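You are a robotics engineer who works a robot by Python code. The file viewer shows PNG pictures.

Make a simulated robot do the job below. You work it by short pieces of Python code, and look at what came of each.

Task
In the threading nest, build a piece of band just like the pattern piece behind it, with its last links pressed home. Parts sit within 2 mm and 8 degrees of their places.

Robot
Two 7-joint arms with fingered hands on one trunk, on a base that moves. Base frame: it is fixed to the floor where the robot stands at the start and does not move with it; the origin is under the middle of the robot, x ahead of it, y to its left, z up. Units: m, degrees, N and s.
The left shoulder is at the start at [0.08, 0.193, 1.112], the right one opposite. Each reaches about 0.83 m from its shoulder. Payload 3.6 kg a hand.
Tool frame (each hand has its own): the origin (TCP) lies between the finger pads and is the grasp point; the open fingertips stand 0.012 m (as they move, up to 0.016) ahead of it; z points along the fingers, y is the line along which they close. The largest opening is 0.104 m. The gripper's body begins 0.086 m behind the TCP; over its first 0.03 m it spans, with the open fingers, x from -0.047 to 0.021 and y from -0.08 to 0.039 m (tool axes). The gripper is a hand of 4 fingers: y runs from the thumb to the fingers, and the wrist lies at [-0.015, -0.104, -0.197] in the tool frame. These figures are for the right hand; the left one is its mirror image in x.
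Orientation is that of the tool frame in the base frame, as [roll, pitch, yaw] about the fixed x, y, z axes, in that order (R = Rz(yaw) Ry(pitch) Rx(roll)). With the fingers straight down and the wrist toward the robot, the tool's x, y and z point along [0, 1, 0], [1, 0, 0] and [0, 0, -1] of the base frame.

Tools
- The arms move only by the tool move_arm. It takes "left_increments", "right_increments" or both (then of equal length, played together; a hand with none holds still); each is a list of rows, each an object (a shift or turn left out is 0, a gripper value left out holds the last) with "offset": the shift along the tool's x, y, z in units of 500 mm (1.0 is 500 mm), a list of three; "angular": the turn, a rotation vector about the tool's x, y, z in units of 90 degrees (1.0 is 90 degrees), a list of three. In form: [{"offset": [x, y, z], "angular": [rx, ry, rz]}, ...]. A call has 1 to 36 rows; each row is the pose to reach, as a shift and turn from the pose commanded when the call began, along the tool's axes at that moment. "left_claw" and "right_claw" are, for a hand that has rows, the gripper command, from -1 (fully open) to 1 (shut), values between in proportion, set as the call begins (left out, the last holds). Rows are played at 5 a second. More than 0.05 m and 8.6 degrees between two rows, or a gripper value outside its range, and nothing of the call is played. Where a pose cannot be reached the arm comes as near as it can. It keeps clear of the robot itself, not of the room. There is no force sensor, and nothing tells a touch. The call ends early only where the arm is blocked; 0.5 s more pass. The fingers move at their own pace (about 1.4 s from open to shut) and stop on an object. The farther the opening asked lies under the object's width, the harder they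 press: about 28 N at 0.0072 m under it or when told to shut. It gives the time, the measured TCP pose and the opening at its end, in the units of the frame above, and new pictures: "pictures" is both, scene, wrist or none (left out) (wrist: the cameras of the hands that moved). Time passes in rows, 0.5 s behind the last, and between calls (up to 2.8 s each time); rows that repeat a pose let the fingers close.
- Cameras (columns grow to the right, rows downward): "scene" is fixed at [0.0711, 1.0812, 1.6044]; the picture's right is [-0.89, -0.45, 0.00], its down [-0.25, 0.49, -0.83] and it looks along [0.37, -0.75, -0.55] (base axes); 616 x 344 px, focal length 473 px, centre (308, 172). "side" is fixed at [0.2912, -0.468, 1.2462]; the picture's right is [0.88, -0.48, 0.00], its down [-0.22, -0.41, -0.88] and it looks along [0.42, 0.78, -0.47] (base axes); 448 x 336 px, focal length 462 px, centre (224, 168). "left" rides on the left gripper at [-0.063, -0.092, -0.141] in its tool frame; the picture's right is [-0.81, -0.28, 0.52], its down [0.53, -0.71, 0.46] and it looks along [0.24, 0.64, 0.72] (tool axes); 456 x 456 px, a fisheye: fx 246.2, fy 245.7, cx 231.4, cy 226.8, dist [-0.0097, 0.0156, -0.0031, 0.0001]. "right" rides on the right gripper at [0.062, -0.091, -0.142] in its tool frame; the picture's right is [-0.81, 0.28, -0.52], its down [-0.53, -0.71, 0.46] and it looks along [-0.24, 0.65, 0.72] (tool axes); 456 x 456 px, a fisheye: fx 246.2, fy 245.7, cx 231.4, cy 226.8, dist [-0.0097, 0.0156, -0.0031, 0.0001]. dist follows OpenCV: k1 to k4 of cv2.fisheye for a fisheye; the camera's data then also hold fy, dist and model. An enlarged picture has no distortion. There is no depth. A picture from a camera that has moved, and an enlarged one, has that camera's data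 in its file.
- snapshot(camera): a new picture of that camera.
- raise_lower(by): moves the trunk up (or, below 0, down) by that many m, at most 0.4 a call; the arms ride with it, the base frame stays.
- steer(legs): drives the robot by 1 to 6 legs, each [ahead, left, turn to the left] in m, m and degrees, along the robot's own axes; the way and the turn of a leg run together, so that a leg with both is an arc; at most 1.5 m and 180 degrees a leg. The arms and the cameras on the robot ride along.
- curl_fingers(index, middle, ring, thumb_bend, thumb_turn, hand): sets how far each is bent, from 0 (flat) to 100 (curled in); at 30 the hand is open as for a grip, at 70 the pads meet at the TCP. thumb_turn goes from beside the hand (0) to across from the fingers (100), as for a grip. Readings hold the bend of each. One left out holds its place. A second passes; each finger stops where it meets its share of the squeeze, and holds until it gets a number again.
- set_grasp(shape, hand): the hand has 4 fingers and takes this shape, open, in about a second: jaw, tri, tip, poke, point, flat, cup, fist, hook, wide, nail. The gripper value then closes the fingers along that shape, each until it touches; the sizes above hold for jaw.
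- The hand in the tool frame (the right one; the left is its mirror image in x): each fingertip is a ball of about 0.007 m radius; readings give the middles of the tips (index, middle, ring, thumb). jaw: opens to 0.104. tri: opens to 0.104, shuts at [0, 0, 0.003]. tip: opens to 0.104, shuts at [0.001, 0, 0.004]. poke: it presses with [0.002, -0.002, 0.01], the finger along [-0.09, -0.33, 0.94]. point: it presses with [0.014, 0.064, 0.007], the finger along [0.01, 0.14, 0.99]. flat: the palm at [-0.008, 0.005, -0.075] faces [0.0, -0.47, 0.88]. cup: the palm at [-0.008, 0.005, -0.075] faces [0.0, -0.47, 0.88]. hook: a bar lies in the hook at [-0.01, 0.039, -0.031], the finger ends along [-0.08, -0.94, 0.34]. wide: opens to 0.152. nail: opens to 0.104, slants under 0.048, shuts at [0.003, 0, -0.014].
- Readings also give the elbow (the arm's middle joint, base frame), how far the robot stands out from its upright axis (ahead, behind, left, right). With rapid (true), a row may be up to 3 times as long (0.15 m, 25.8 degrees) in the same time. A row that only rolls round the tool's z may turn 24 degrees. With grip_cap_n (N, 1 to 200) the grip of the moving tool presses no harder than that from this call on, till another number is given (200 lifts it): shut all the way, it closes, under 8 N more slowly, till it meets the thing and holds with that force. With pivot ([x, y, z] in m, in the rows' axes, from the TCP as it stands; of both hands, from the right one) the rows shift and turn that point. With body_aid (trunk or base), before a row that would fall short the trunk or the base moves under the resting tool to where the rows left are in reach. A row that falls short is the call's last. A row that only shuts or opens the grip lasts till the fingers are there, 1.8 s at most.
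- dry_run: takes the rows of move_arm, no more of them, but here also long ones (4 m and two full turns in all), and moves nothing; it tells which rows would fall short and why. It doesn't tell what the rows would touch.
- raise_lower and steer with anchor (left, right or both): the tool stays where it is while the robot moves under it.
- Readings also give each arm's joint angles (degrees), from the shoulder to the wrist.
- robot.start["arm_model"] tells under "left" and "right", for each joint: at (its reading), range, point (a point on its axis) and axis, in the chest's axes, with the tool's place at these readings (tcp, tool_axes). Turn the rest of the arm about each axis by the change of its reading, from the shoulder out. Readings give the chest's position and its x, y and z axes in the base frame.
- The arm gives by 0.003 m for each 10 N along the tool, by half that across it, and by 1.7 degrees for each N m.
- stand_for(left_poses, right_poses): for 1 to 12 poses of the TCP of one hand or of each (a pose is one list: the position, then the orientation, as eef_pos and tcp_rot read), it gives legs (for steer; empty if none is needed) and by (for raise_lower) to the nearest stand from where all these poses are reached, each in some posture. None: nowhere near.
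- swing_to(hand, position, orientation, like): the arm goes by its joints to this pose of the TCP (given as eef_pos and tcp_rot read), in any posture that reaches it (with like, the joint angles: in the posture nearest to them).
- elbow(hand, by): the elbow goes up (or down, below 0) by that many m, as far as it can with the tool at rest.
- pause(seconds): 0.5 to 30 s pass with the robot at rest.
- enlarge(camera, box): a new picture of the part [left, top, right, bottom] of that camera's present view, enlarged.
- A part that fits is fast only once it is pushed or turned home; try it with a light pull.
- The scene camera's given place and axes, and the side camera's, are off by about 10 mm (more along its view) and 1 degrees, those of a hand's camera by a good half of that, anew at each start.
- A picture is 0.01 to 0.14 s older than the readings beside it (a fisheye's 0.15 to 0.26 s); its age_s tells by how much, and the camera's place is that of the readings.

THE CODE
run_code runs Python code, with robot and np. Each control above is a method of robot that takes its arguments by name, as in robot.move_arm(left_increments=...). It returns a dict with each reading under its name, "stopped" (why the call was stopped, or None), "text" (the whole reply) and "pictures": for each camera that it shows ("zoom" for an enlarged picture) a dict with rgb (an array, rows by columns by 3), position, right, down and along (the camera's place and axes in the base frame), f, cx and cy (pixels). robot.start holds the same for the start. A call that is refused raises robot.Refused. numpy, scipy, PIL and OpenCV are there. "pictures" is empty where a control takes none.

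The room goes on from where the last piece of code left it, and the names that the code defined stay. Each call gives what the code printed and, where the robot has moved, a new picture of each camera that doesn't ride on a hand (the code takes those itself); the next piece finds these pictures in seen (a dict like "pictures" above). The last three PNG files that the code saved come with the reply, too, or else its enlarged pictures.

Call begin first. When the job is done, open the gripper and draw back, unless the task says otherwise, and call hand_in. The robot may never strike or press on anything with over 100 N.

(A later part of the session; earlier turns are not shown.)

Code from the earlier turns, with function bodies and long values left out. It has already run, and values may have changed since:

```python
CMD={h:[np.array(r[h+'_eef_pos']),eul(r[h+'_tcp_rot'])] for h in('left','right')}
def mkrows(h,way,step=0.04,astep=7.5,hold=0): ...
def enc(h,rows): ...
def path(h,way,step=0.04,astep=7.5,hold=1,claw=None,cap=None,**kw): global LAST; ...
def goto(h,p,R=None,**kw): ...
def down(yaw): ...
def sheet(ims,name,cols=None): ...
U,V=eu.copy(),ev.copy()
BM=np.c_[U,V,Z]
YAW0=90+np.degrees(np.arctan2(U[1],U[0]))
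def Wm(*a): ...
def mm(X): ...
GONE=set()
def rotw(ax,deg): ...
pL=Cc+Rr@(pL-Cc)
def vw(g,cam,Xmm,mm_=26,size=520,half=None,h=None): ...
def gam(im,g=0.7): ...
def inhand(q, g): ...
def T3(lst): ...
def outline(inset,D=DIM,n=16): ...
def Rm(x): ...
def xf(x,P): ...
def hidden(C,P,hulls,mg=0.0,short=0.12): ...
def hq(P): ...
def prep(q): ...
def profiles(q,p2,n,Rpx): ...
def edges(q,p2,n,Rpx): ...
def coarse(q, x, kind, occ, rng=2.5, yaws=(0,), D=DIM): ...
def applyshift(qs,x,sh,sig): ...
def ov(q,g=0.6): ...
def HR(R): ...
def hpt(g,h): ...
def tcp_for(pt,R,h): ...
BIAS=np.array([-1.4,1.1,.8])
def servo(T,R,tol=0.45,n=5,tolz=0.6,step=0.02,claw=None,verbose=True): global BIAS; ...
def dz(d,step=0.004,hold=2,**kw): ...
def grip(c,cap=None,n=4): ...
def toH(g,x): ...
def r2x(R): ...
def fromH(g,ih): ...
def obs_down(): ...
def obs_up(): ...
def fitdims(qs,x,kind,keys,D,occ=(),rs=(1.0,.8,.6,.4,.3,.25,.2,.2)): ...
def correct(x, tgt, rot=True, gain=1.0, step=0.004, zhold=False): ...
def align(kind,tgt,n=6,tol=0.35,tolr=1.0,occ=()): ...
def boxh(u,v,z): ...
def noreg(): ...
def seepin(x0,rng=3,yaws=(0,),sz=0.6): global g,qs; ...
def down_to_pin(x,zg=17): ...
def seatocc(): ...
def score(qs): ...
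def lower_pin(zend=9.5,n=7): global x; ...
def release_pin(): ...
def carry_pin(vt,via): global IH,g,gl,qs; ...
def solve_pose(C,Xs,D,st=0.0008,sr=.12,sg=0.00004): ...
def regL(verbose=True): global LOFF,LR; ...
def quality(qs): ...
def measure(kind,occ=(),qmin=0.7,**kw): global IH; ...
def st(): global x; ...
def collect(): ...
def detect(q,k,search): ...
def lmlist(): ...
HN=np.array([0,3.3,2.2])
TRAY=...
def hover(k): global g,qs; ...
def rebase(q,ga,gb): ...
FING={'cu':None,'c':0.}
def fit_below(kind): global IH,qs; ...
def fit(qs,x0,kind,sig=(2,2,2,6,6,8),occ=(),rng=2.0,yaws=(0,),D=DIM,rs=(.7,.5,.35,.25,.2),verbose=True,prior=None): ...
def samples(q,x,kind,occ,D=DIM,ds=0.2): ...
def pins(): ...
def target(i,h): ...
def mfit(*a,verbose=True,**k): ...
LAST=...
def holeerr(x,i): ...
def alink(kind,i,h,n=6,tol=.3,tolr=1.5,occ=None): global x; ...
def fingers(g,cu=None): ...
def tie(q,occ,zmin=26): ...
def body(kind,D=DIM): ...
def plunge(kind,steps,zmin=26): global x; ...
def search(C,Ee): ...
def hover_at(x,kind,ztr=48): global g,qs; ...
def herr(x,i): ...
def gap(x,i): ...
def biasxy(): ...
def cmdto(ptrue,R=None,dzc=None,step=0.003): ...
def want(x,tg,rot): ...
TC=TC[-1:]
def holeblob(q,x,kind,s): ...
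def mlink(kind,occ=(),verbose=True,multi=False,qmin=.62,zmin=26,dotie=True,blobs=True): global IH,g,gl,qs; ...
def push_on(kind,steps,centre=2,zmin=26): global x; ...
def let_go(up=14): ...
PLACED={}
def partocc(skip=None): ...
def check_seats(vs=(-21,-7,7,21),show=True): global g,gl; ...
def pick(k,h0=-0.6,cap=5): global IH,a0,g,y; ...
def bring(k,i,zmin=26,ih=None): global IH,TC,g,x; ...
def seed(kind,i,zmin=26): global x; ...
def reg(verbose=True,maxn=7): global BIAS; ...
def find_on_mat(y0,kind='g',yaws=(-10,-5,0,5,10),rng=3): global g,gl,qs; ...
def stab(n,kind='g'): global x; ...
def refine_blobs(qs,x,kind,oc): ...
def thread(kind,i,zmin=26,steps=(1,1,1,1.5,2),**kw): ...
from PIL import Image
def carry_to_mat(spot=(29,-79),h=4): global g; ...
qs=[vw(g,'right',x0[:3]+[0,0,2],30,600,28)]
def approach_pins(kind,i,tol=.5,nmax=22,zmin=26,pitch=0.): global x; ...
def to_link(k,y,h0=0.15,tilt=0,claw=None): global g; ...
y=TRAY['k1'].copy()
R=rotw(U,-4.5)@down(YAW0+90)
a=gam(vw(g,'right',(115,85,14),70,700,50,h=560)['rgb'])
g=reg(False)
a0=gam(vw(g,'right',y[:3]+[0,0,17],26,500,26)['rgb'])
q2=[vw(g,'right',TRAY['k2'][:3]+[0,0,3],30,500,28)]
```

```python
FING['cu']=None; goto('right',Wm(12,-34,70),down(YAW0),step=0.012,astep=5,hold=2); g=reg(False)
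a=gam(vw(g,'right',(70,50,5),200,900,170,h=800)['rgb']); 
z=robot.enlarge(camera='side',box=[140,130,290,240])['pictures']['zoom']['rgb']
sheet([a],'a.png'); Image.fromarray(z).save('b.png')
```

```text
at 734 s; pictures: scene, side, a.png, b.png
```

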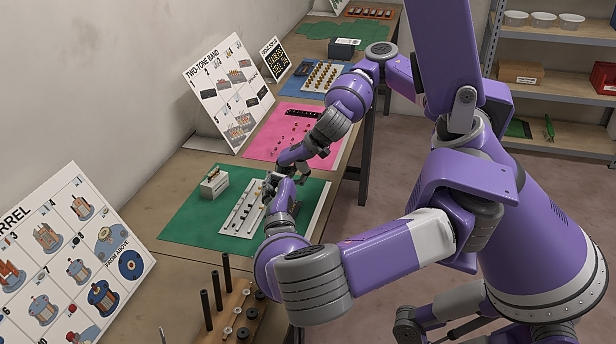

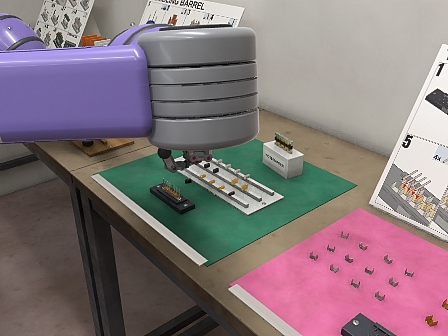

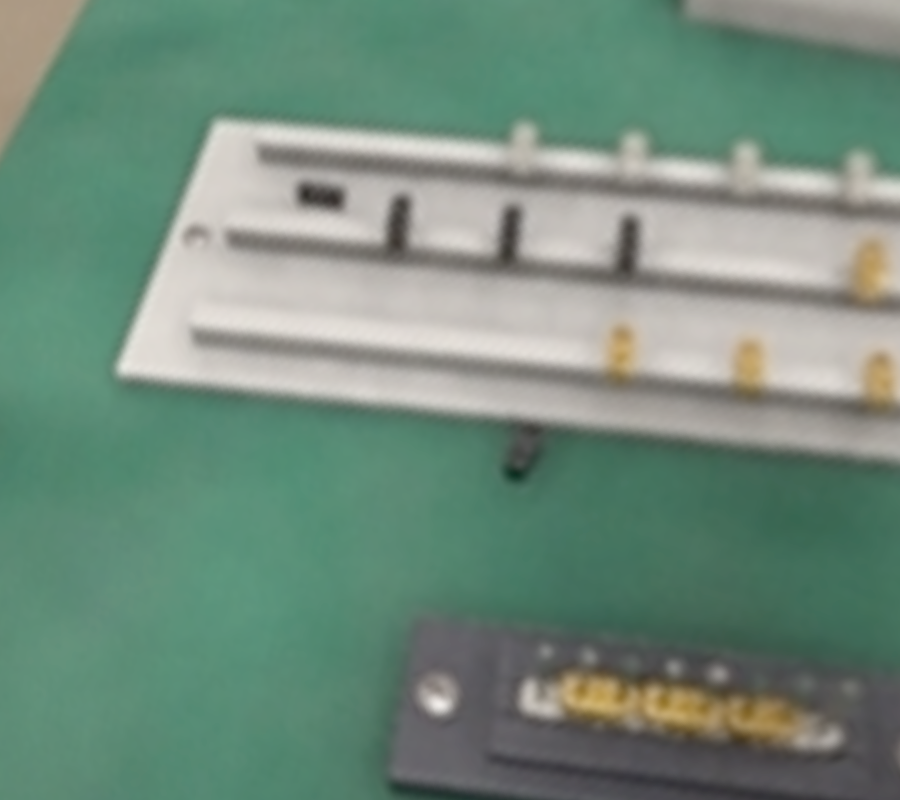

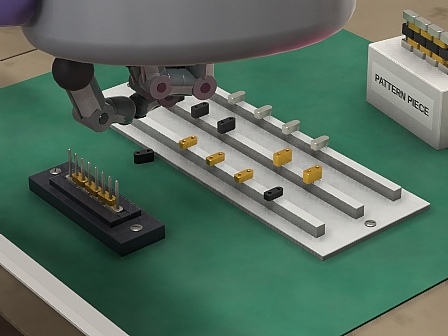

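```python
gl=regL(False)
a=vw(g,'right',(56,33,2),40,600,36); b=vw(gl,'left',(56,33,2),40,600,40); sheet([gam(a['rgb']),gam(b['rgb'])],'a.png')
```

```text
at 734 s; pictures: a.png
```

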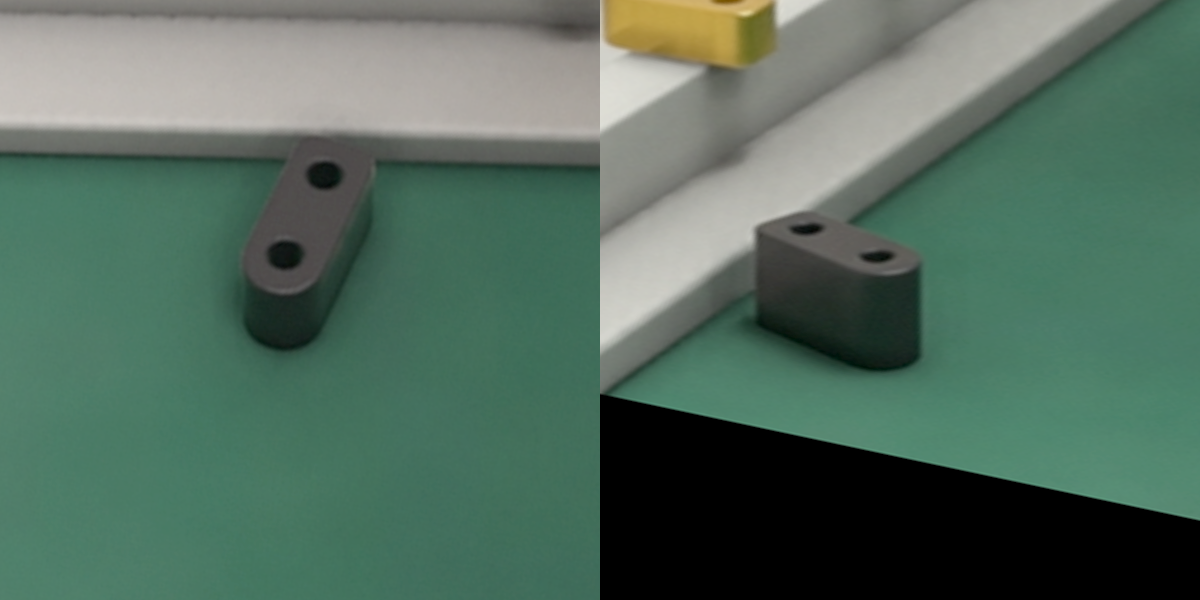

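```python
qs=[a,b]; yk=fit(qs,[56.5,32,-1.6,0,0,-110],'k',sig=(2,2,.3,1,1,8),rng=2.5,yaws=(-10,-5,0,5,10))
sheet([ov(q) for q in qs],'a.png')
def dry(way,h='right'):
    rows=mkrows(h,way,0.05,15,0); r=robot.dry_run(**{h+'_increments':enc(h,rows)}); return len(rows),r['text'][:500]
for tgt,yw in(((29,-79,30),130),((29,-79,30),180),((29,-79,30),-60),((57,31,30),-110)):
    n=int(abs(yw)//45)+1
    print(tgt,yw,dry([(Wm(tgt),down(YAW0+yw*(j+1)/n)) for j in range(n)]))
print(LAST['right_joints'] if 'right_joints' in LAST else [k for k in LAST]); print([j['range'] for j in robot.start['arm_model']['right']['joints']] if 'joints' in robot.start['arm_model']['right'] else robot.start['arm_model']['right'].keys())
```

```text
fit [  58.85   33.33   -1.76   -0.97   -0.32 -108.98] sd [0.1  0.07 0.04 0.92 0.64 0.72] ['125/238', '111/238']
(29, -79, 30) 130 (9, 'every row is in reach\nright fingertips at the last pose, as now bent (base frame): [[0.588, 0.129, 0.843], [0.602, 0.133, 0.88], [0.615, 0.145, 0.888], [0.598, 0.122, 0.844]]')
(29, -79, 30) 180 (15, 'every row is in reach\nright fingertips at the last pose, as now bent (base frame): [[0.59, 0.125, 0.843], [0.596, 0.138, 0.88], [0.596, 0.155, 0.888], [0.602, 0.128, 0.844]]')
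(29, -79, 30) -60 (5, 'every row is in reach\nright fingertips at the last pose, as now bent (base frame): [[0.6, 0.128, 0.843], [0.585, 0.127, 0.88], [0.571, 0.118, 0.888], [0.591, 0.137, 0.844]]')
(57, 31, 30) -110 (9, 'right hand would fall short: row 4, 5, 6, 7, 8, 9 (row 4: the arm would meet the other arm; short by 0.0 m and 6.0 degrees; another posture of the arm reaches the last pose; with body_aid the robot looks for a place from which the rows are in reach)\nright fingertips at the last pose, as now bent (base frame): [[0.603, 0.237, 0.843], [0.592, 0.248, 0.88], [0.576, 0.253, 0.888], [0.604, 0.25, 0.844]]')
['stopped', 'text', 'time_s', 'left_eef_pos', 'left_tcp_rot', 'left_gripper_width', 'left_shape', 'left_bend', 'left_fingertips', 'left_joint angles', 'left_elbow', 'right_eef_pos', 'right_tcp_rot', 'right_gripper_width', 'right_shape', 'right_bend', 'right_fingertips', 'right_joint angles', 'right_elbow', "right joints allow a turn about the tool's z of", 'trunk travel left (down, up)', 'robot x, y, heading', 'stands out', 'chest position', 'chest axes', 'pictures']
dict_keys(['at', 'range', 'point', 'axis', 'slides', 'tcp', 'tool_axes'])
at 734 s; pictures: scene, side, a.png
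```

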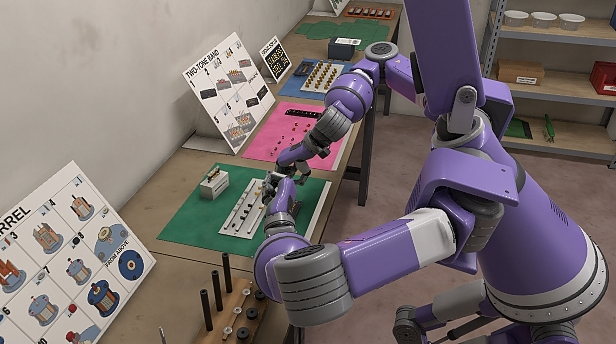

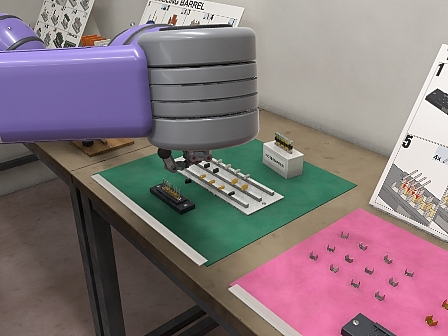

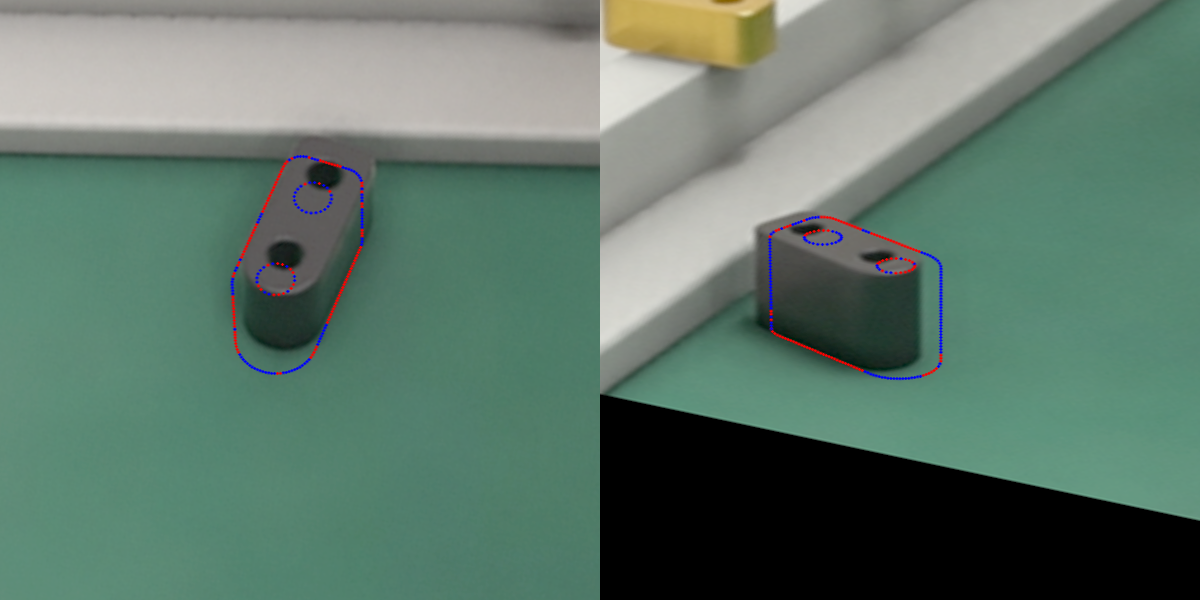

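```python
yk=fit(qs,[60.6,32.8,-1.6,0,0,-109],'k',sig=(2,2,.3,1,1,8),rng=0); print(yk.round(2))
obs_up()
def hover_at(x,kind,ztr=48,dyaw=0,h=16,claw=0.85):
    global g,qs
    R=down(YAW0+x[5]+dyaw); FING['cu']=None
    T=tcp_for(x[:3]+[0,0,h],R,HN); c=mm(CMD['right'][0])
    path('right',[(Wm(c[0],c[1],max(c[2],ztr)),None),(Wm(T[0],T[1],ztr),R),(Wm(T-BIAS),R)],step=0.02,hold=3,claw=claw,cap=5)
    g=reg(); qs=[vw(g,'right',x[:3]+[0,0,3],30,560,28)]
    return fit(qs,x,kind,sig=(1,1,.05,.1,.1,3),occ=fingers(g),rng=1.0,rs=(.5,.35,.25,.2))
yk[2:5]=[-1.6,0,0]; y=hover_at(yk,'k',dyaw=180,h=19); sheet([ov(q) for q in qs],'a.png')
```

```text
fit [  60.55   32.77   -1.77    0.41    0.14 -110.78] sd [0.06 0.04 0.03 0.55 0.49 0.45] ['185/238', '171/235']
[  60.55   32.77   -1.77    0.41    0.14 -110.78]
reg 10 of 10 rms 0.059 true-cmd [-0.82  0.35 -1.13]
fit [  60.68   32.93   -1.6    -0.      0.01 -110.19] sd [0.07 0.07 0.05 0.1  0.1  1.27] ['111/124']
at 740 s; pictures: scene, side, a.png
```

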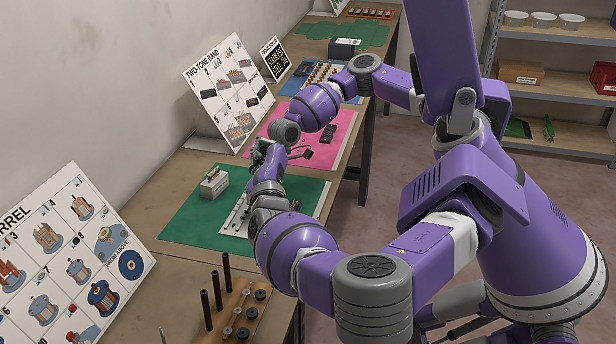

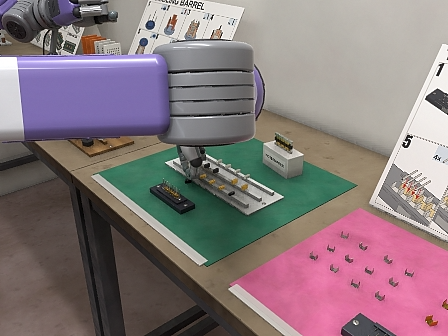

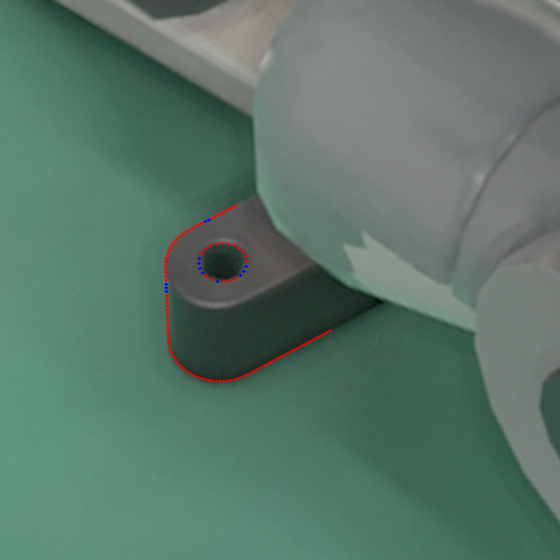

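```python
yy=y.copy(); yy[5]=75; e=to_link('k1',yy,3.0); assert np.hypot(*e[:2])<1.0
grip(1.0,2,10); dz(3,step=0.002); dz(4,step=0.003); g=reg(False); FING.update(cu=8.3,c=-1)
x0=np.r_[y[:2],y[2]+7,0,0,-106]; qs=[vw(g,'right',x0[:3]+[0,0,3],26,500,26)]
x=fit(qs,x0,'k',sig=(1,1,1,5,5,5),occ=fingers(g),rng=1.0,rs=(.5,.35,.25,.2)); IH=toH(g,x); print(IH[0].round(2),r2x(IH[1]).round(1)); sheet([ov(qs[0])],'a.png')
```

```text
servo err [-0.38 -0.1   0.1 ]
reg 10 of 10 rms 0.053 true-cmd [-0.48  0.8  -0.79]
at link, err [-0.42 -0.23 -0.45]
w 0.0007 [0.0055, 0.0066, -0.0136] [0.0018, -0.0085, -0.0146] [75.0, 95.0, 97.0, 50.0, 100.0]
fit [  61.16   32.14    5.35    0.28   -3.84 -105.71] sd [0.62 0.74 0.99 3.45 3.36 5.1 ] ['42/59']
[-0.43  2.98 -0.52] [ -3.7  -1.1 179.2]
at 746 s; pictures: scene, side, a.png
```

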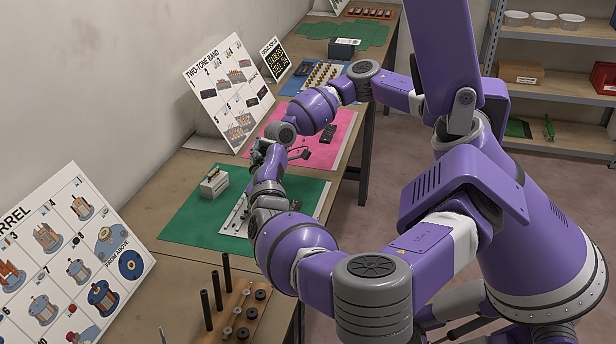

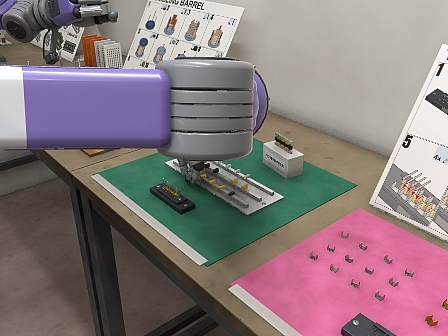

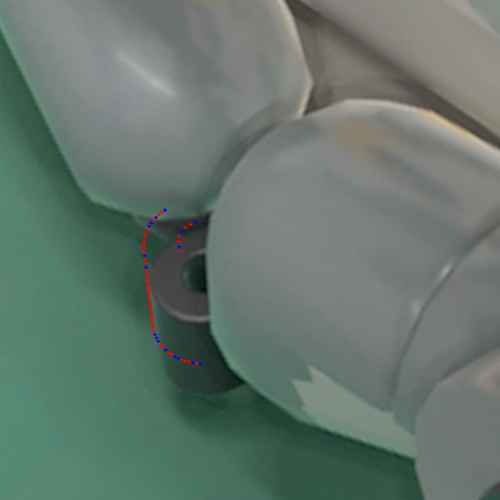

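```python
x=fit(qs,x+[0,0,-2,0,0,0],'k',sig=(.7,.7,1,5,5,5),occ=fingers(g),rng=0.8,rs=(.5,.35,.25,.2)); IH=toH(g,x); print(IH[0].round(2),r2x(IH[1]).round(1)); o1=ov(qs[0])
c=mm(CMD['right'][0])
path('right',[(Wm(45,c[1],c[2]+1),None),(Wm(42,-100,c[2]+1),None),(Wm(40,-105,c[2]+1),down(YAW0+135))],step=0.008,astep=3,hold=2)
g=reg(); x0=fromH(g,IH); qs=[vw(g,'right',x0[:3]+[0,0,3],26,500,26)]
x=fit(qs,x0,'k',sig=(.7,.7,1,5,5,5),occ=fingers(g),rng=1.0,rs=(.5,.35,.25,.2)); IH=toH(g,x); print(IH[0].round(2),r2x(IH[1]).round(1)); sheet([o1,ov(qs[0])],'a.png')
```

```text
fit [  61.28   31.69    3.15    0.08   -4.71 -104.6 ] sd [0.48 0.6  0.92 2.44 2.63 5.53] ['53/60']
[-0.84  2.75 -2.73] [  -4.6   -1.1 -179.6]
reg 5 of 5 rms 0.013 true-cmd [-0.42  1.05 -1.07]
fit [  38.65 -106.48    4.44    5.43   -4.76  -44.49] sd [0.28 0.56 0.8  3.21 2.13 5.03] ['53/56']
[-1.15  2.45 -2.93] [  -7.    -0.5 -179.2]
at 756 s; pictures: scene, side, a.png
```

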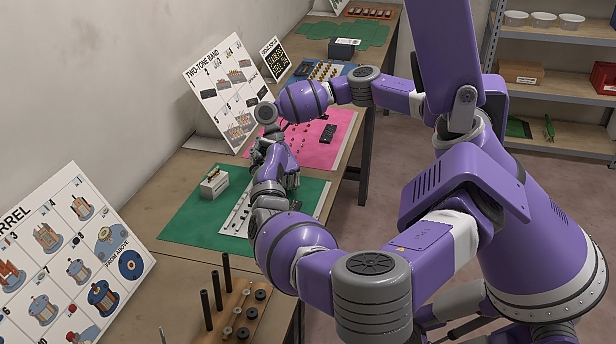

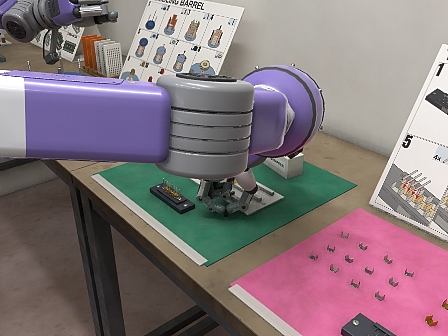

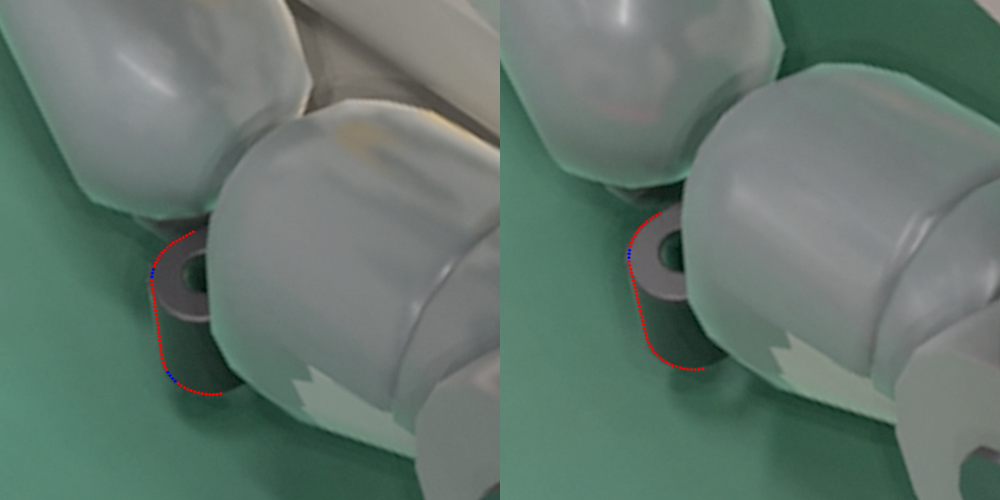

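```python
dz(-5.9,step=0.0015); grip(0.9,5,3); grip(0.85,5,2); FING['cu']=None; dz(14,step=0.005)
c=mm(CMD['right'][0])
path('right',[(Wm(c[0],c[1],52),None),(Wm(c[0],c[1],52),down(YAW0+60)),(Wm(c[0],c[1],52),down(YAW0))],step=0.02,hold=2)
y=find_on_mat(np.array([38.7,-106.4,-1.6,0,0,-44.5]),'k'); o1=ov(qs[0])
y=hover_at(y,'k',h=19); sheet([o1,ov(qs[0])],'a.png')
```

```text
w 0.0056 [0.005, 0.0115, -0.0129] [0.0029, -0.0101, -0.0151] [74.0, 93.0, 95.0, 50.0, 100.0]
w 0.0076 [0.0029, 0.0125, -0.0134] [0.0019, -0.0123, -0.0139] [74.0, 93.0, 95.0, 50.0, 100.0]
fit [  37.97 -106.6    -1.6     0.      0.    -44.87] sd [0.05 0.04 0.05 0.1  0.1  0.51] ['210/248']
reg 12 of 12 rms 0.033 true-cmd [-1.54  1.09 -1.63]
fit [  38.06 -106.38   -1.6    -0.      0.    -44.72] sd [0.06 0.08 0.05 0.1  0.1  1.44] ['117/131']
at 768 s; pictures: scene, side, a.png
```

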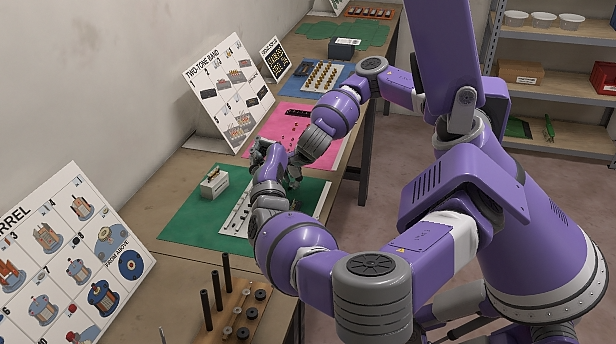

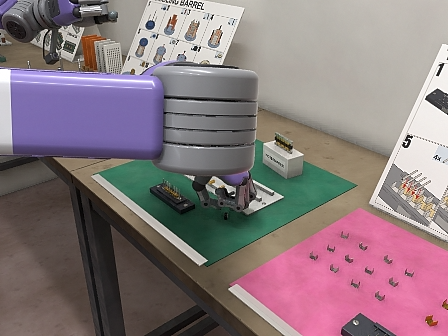

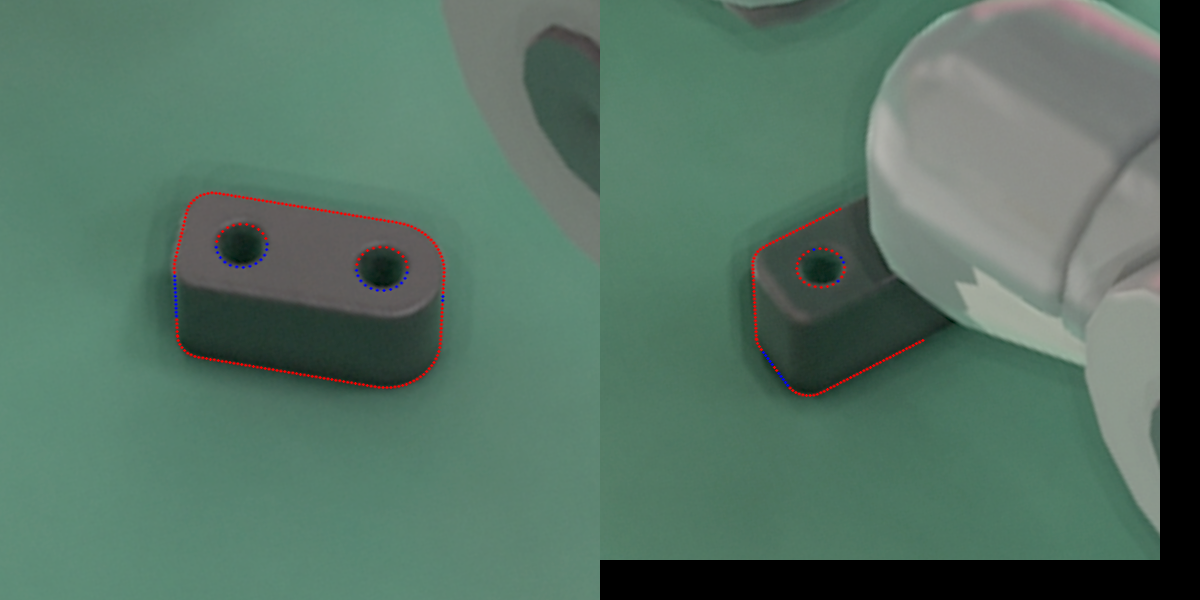

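```python
e=to_link('k1',y,2.7); assert np.hypot(*e[:2])<1.0
grip(1.0,2,10); dz(3,step=0.002); dz(4,step=0.003)
def bring(k,i,zmin=26,ih=None,via=None):
    global g,IH,x,TC
    kind=k[0]; IH=ih or (np.array([-1.,2.8,{'g':1.,'k':-2.5,'c':.3}[kind]]),Rm([0,0,0,-8,1,2])); FING.update(cu=8.25,c=IH[0][0])
    c=mm(CMD['right'][0]); tg=target(i,10); R=BM@(Rm(tg)@IH[1].T)@BM.T@down(YAW0); T=tcp_for(tg[:3],R,IH[0])+[1.2,0,1]
    if c[0]>60: way=[(Wm(c[0],c[1],32),None),(Wm(43,c[1],32),None),(Wm(42,np.clip(c[1],-30,30),34),R)]
    else: way=[(Wm(c[0],c[1],20),None),(Wm(c[0],c[1],26),R),(Wm(40,min(T[1],-40),36),R)]
    path('right',way+[(Wm(40,T[1],T[2]),R),(Wm(T),R)],step=0.008,astep=3.5,hold=2)
    if np.linalg.norm(CMD['left'][0]-pL)>0.01: obs_down()
    x=mlink(kind,seatocc(),multi=True,zmin=zmin); TC=TC[-1:]
bring('k1',0); sheet([ov(q) for q in qs],'a.png')
```

```text
servo err [-0.33 -0.22  0.07]
reg 12 of 12 rms 0.037 true-cmd [-1.29  0.94 -1.29]
at link, err [0.04 0.05 0.02]
w 0.0018 [0.0036, 0.0076, -0.0129] [0.0023, -0.0099, -0.0161] [75.0, 95.0, 97.0, 50.0, 100.0]
[ -0.54 -21.04  44.22  -0.32  -2.51   5.35] [0.85, 0.86] IH [-1.53  2.66 -1.38] [-8.4 -1.4  6.2] t-c [-1.14  0.34 -0.8 ]
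at 784 s; pictures: scene, side, a.png
```

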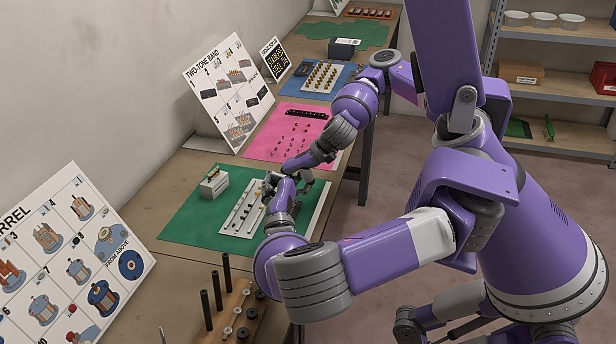

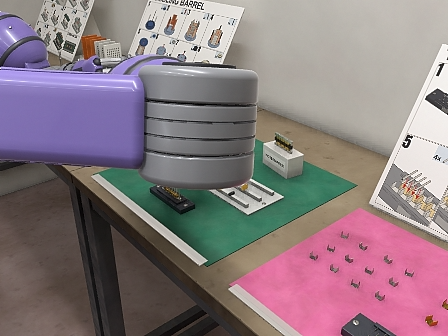

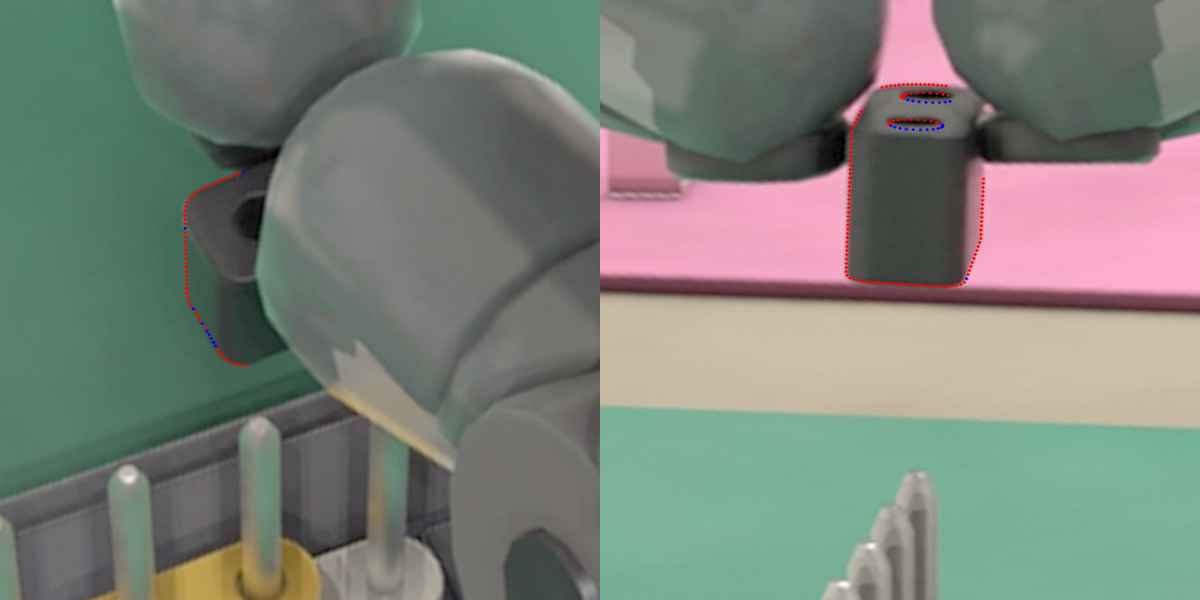

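```python
seed('k',0); ok=thread('k',0,tol=.48,nmax=16); print(ok)
```

```text
[  0.66 -22.16  39.92  -0.18   0.2    1.35] [0.78, 0.98] IH [-1.49  2.56 -1.5 ] [-8.4 -1.1  6.4] t-c [-0.8  -0.32 -1.18]
[ -0.39 -21.11  38.89  -0.2    1.91   0.85] [0.83, 0.98] IH [-1.56  2.56 -1.6 ] [-8.6  0.7  6.3] t-c [-0.94 -0.37 -1.14]
[ -0.18 -20.83  38.1    0.12  -1.78   1.3 ] [0.82, 0.97] IH [-1.49  2.58 -1.31] [-8.4 -1.4  6.4] t-c [-1.16  0.17 -1.08]
[ -0.24 -20.92  37.07  -0.08  -0.92   1.21] q 0.80 IH [-1.5  2.5 -1.4] [-9. -0.  6.] t-c [-1.   -0.09 -1.06] err 0.27 gap 4.13 [  3.6   7.6 -12.9   2.3  -9.9 -16.1]
[ -0.22 -20.85  35.83   0.11  -0.07   1.28] q 0.78 IH [-1.6  2.5 -1.5] [-9.  1.  6.] t-c [-0.97  0.07 -1.15] err 0.31 gap 2.88 [  3.6   7.6 -12.9   2.3  -9.9 -16.1]
[ -0.21 -20.83  34.54  -0.02  -0.21   1.25] q 0.78 IH [-1.5  2.5 -1.5] [-9.  0.  6.] t-c [-1.02 -0.02 -1.42] err 0.32 gap 1.60 [  3.6   7.6 -12.9   2.3  -9.9 -16.1]
[ -0.24 -20.8   33.48   0.08   0.04   1.31] q 0.82 IH [-1.5  2.5 -1.6] [-9.  1.  6.] t-c [-1.04 -0.04 -1.43] err 0.36 gap 0.53 [  3.6   7.6 -12.9   2.3  -9.9 -16.1]
READY err 0.36 gap 0.53
[ -0.31 -20.53  32.52   0.13  -0.24   1.24] [0.93, 0.96] IH [-1.59  2.73 -1.5 ] [-8.6  0.3  6.3] t-c [-0.99  0.06 -1.5 ]
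[ -0.33 -20.51  31.51   0.15  -0.6    1.21] [0.96, 0.92] IH [-1.57  2.74 -1.49] [-8.6 -0.1  6.4] t-c [-1.03 -0.   -1.52]
[ -0.29 -20.48  30.43   0.21  -0.54   1.39] [0.97, 0.92] IH [-1.62  2.76 -1.42] [-8.5  0.   6.5] t-c [-0.95  0.01 -1.67]
[ -0.26 -20.47  29.32   0.21  -1.49   1.39] [0.94, 0.96] IH [-1.59  2.79 -1.31] [-8.4 -0.9  6.6] t-c [-0.95  0.01 -1.39]
[ -0.21 -20.43  27.32   0.76  -0.4    1.6 ] [0.94, 0.9] IH [-1.6   2.79 -1.5 ] [-8.   0.2  6.7] t-c [-0.9   0.02 -1.21]
True
at 793 s; pictures: scene, side, a.png
```

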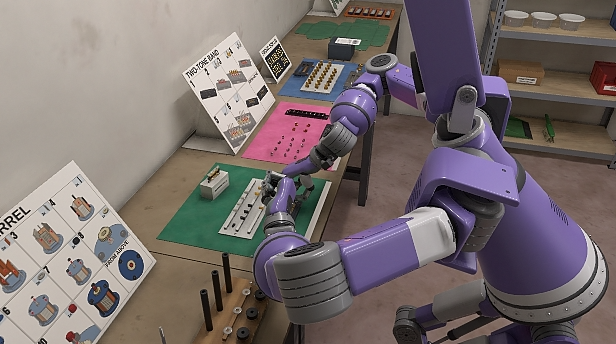

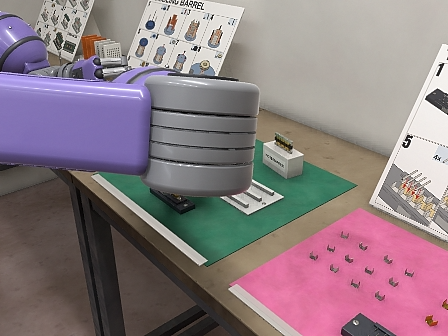

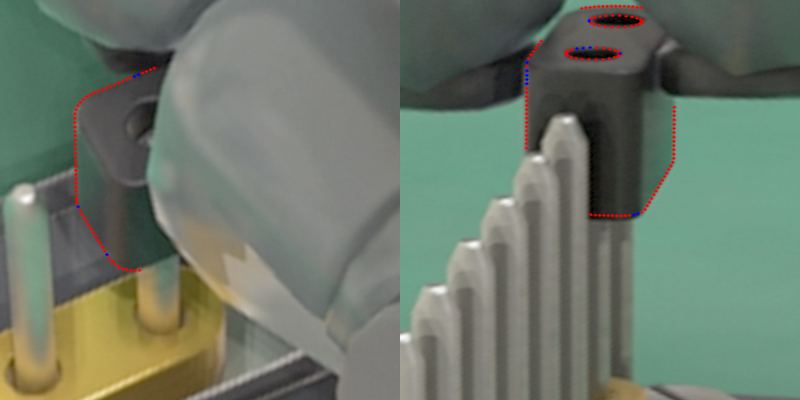

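```python
dz(-2.5,step=0.0012); let_go(); PLACED['k1']=np.array([-.1,-21.,17.6,0,0,0]); check_seats()
```

```text
w 0.0057 [0.0035, 0.0097, -0.0133] [0.0026, -0.0112, -0.0156] [74.0, 94.0, 95.0, 50.0, 100.0]
w 0.0074 [0.0033, 0.0115, -0.0125] [0.0025, -0.0117, -0.0155] [74.0, 93.0, 95.0, 50.0, 100.0]
fit [ -0.28 -20.68   8.16  -0.2    0.19  -0.87] sd [0.21 0.17 0.12 0.48 0.58 0.48] ['96/99', '81/92']
fit [-0.39 -6.86  7.96  0.26  0.54  0.03] sd [0.15 0.13 0.16 0.41 0.46 0.44] ['144/145', '132/141']
fit [-0.28  7.15  8.17  0.01  0.09 -0.31] sd [0.1  0.12 0.14 0.36 0.33 0.37] ['139/142', '124/143']
fit [-0.24 21.24  8.25  0.02  0.   -0.14] sd [0.06 0.06 0.1  0.21 0.19 0.33] ['173/189', '228/247']
spacing [7.   6.62 7.   7.11 7.   7.09 7.  ] u [-0.25 -0.14 -0.16 -0.16 -0.26 -0.22 -0.25 -0.23]
at 798 s; pictures: scene, side, a.png
```

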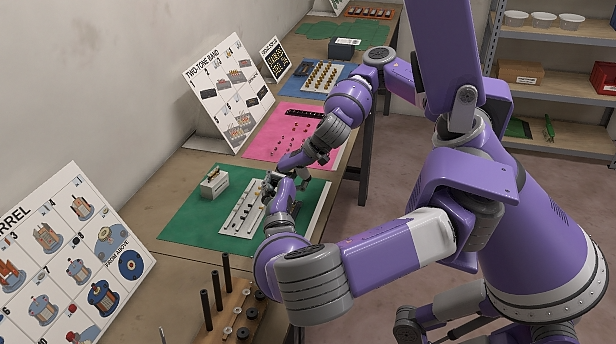

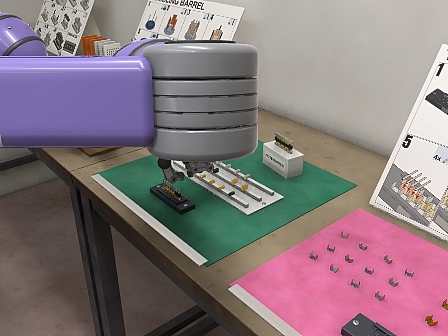

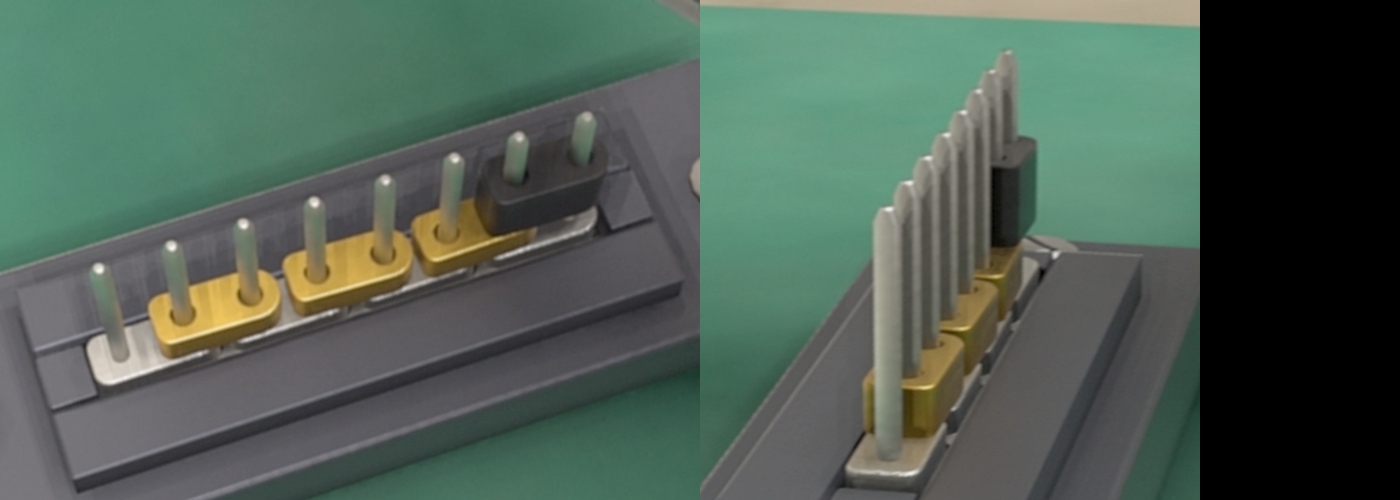

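```python
def pick(k,h0=None,tilt=None):
    global g,IH,y,a0
    h0={'g':-.6,'k':2.7,'c':.5}[k[0]] if h0 is None else h0; tilt={'g':0,'k':-2.5,'c':-1}[k[0]] if tilt is None else tilt
    FING['cu']=None; y=hover(k); print('quality',quality(qs))
    assert quality(qs)>.75 and np.hypot(*(y-TRAY[k])[:2])<1.0
    y=(TRAY[k]+y)/2
    e=to_link(k,y,h0,tilt); assert np.hypot(*e[:2])<1.0
    grip(1.0,2,10); dz(3,step=0.002); dz(7,step=0.003); g=reg(False); a0=gam(vw(g,'right',y[:3]+[0,0,12],26,400,26)['rgb']); sheet([a0],'a.png')
pick('k2')
```

```text
reg 11 of 11 rms 0.046 true-cmd [-0.57  0.77 -1.36]
fit [115.21  68.86  10.27  -0.     0.    89.69] sd [0.07 0.1  0.05 0.1  0.1  1.56] ['107/111']
quality 0.963963963963964
 servo err [-0.49  0.07 -0.03]
 servo err [-0.49 -0.07 -0.13]
 servo err [-0.55  0.04  0.17]
 servo err [0.42 0.31 0.83]
reg 11 of 11 rms 0.037 true-cmd [ 0.09  0.14 -1.62]
at link, err [ 0.47  0.34 -0.62]
reg 11 of 11 rms 0.048 true-cmd [ 0.04  0.19 -1.97]
at link, err [0.52 0.29 0.35]
w 0.0017 [0.0039, 0.0073, -0.0143] [0.002, -0.0095, -0.015] [75.0, 95.0, 97.0, 50.0, 100.0]
at 813 s; pictures: scene, side, a.png
```

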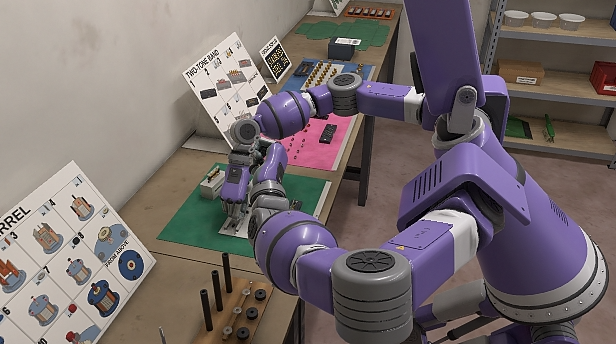

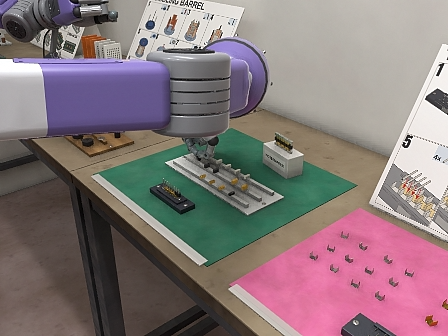

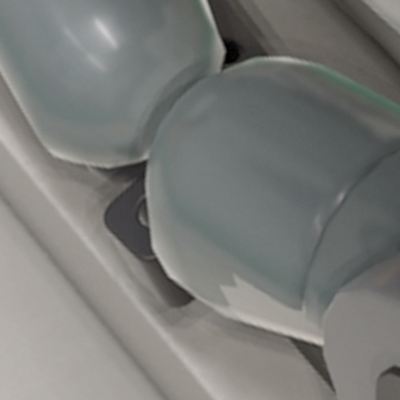

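```python
FING.update(cu=8.3,c=-1.2); IH=(np.array([-1.5,2.8,-1.8]),Rm([0,0,0,-8,0,2])); x0=fromH(g,IH); qs=[vw(g,'right',x0[:3]+[0,0,3],22,600,20)]
print(x0.round(2)); best=None
for ro in(-20,-10,0,10,20):
    for pi in(-20,-8):
        xx=fromH(g,(IH[0]+[-5*np.sin(np.radians(ro)),0,0],Rm([0,0,0,pi,ro,2])))
        xf_=fit(qs,xx,'k',sig=(.8,.8,1,8,8,8),occ=fingers(g),rng=0.8,rs=(.5,.35,.25,.2),verbose=False); s=qs[0]['fit'][1].sum(); ih=toH(g,xf_); print(ro,pi,s,len(qs[0]['fit'][1]),ih[0].round(1),r2x(ih[1]).round(0))
        if best is None or s>best[0]: best=(s,xf_,ov(qs[0]))
sheet([best[2],gam(qs[0]['rgb'])],'a.png')
```

```text
[115.21  67.5   18.69  -2.51  -8.17  91.71]
-20 -20 58 80 [ 0.3  2.7 -1.6] [-20. -15.   2.]
-20 -8 50 59 [ 0.4  2.6 -1.4] [ -7. -18.   5.]
-10 -20 60 82 [-0.3  2.7 -1.5] [-20. -10.   1.]
-10 -8 53 61 [-0.9  2.4 -1.8] [-7. -6.  2.]
0 -20 66 88 [-1.6  2.7 -1.8] [-20.   7.  -1.]
0 -8 54 61 [-1.4  2.5 -1.6] [-7. -2.  2.]
10 -20 70 89 [-2.1  2.7 -1.5] [-20.  11.  -2.]
10 -8 49 63 [-2.3  2.6 -1.6] [-6.  6.  0.]
20 -20 61 85 [-2.8  2.7 -1.4] [-18.  31.   2.]
20 -8 48 63 [-3.   2.5 -1.3] [-5. 18.  4.]
at 813 s; pictures: a.png
```

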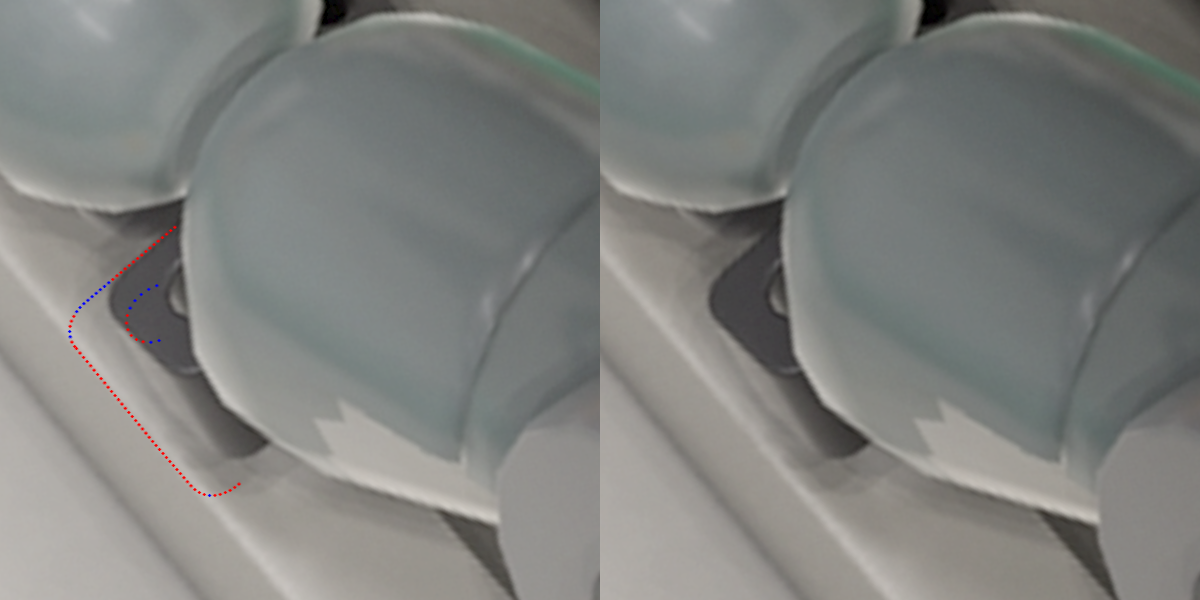

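```python
res=[]
for pi in(-40,-30,-20,-10):
  for ro in(-12,0,12):
    for yy_ in(-1,.5,2):
        xx=fromH(g,(np.array([-1.5-5*np.sin(np.radians(ro)),yy_,-1.5]),Rm([0,0,0,pi,ro,2])))
        xf_=fit(qs,xx,'k',sig=(.8,.8,1,8,8,8),occ=fingers(g),rng=0.6,rs=(.5,.35,.25,.2),verbose=False); s=qs[0]['fit'][1].mean(); ih=toH(g,xf_)
        res.append((s,len(qs[0]['fit'][1]),ih[0].round(1),r2x(ih[1]).round(0),ov(qs[0])))
res.sort(key=lambda r:-r[0]); [print(r[:4]) for r in res[:8]]; sheet([r[4][100:550,:400] for r in res[:4]],'a.png')
```

```text
Traceback (most recent call last):
  File "code153", line 6, in <module>
    xf_=fit(qs,xx,'k',sig=(.8,.8,1,8,8,8),occ=fingers(g),rng=0.6,rs=(.5,.35,.25,.2),verbose=False); s=qs[0]['fit'][1].mean(); ih=toH(g,xf_)
  File "code86", line 15, in fit
    Pl,n,bi,idx,sc=samples(q,x,kind,occ,D); p2=pj(q,xf(x,Pl)); off,w=edges(q,p2,n,max(3,int(R*sc))); data.append((q,Pl,n,p2+off[:,None]*n,w,sc))
                                                                     ~~~~~^^^^^^^^^^^^^^^^^^^^^^^^^
  File "code44", line 66, in edges
    G,s=profiles(q,p2,n,Rpx); Wt=np.sqrt(G)*np.exp(-(s/(0.9*Rpx))**2)
        ~~~~~~~~^^^^^^^^^^^^
  File "code44", line 63, in profiles
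    acc=acc+cv2.remap(F,M[...,0],M[...,1],cv2.INTER_LINEAR,borderMode=cv2.BORDER_REPLICATE)
            ~~~~~~~~~^^^^^^^^^^^^^^^^^^^^^^^^^^^^^^^^^^^^^^^^^^^^^^^^^^^^^^^^^^^^^^^^^^^^^^
cv2.error: OpenCV(4.12.0) /io/opencv/modules/imgproc/src/imgwarp.cpp:1703: error: (-215:Assertion failed) !_map1.empty() in function 'remap'
at 813 s; pictures: none, as the robot has not moved
```

```python
bring('k2',2,ih=(np.array([-1.5,1.2,-1.6]),Rm([0,0,0,-18,1,2]))); sheet([ov(q) for q in qs],'a.png')
```

```text
[ 0.57 -8.07 42.07 -1.21 -0.14  2.98] [0.89, 0.97] IH [-0.97  0.87 -1.64] [-19.2   1.    5. ] t-c [-0.99 -0.78 -1.46]
at 826 s; pictures: scene, side, a.png
```

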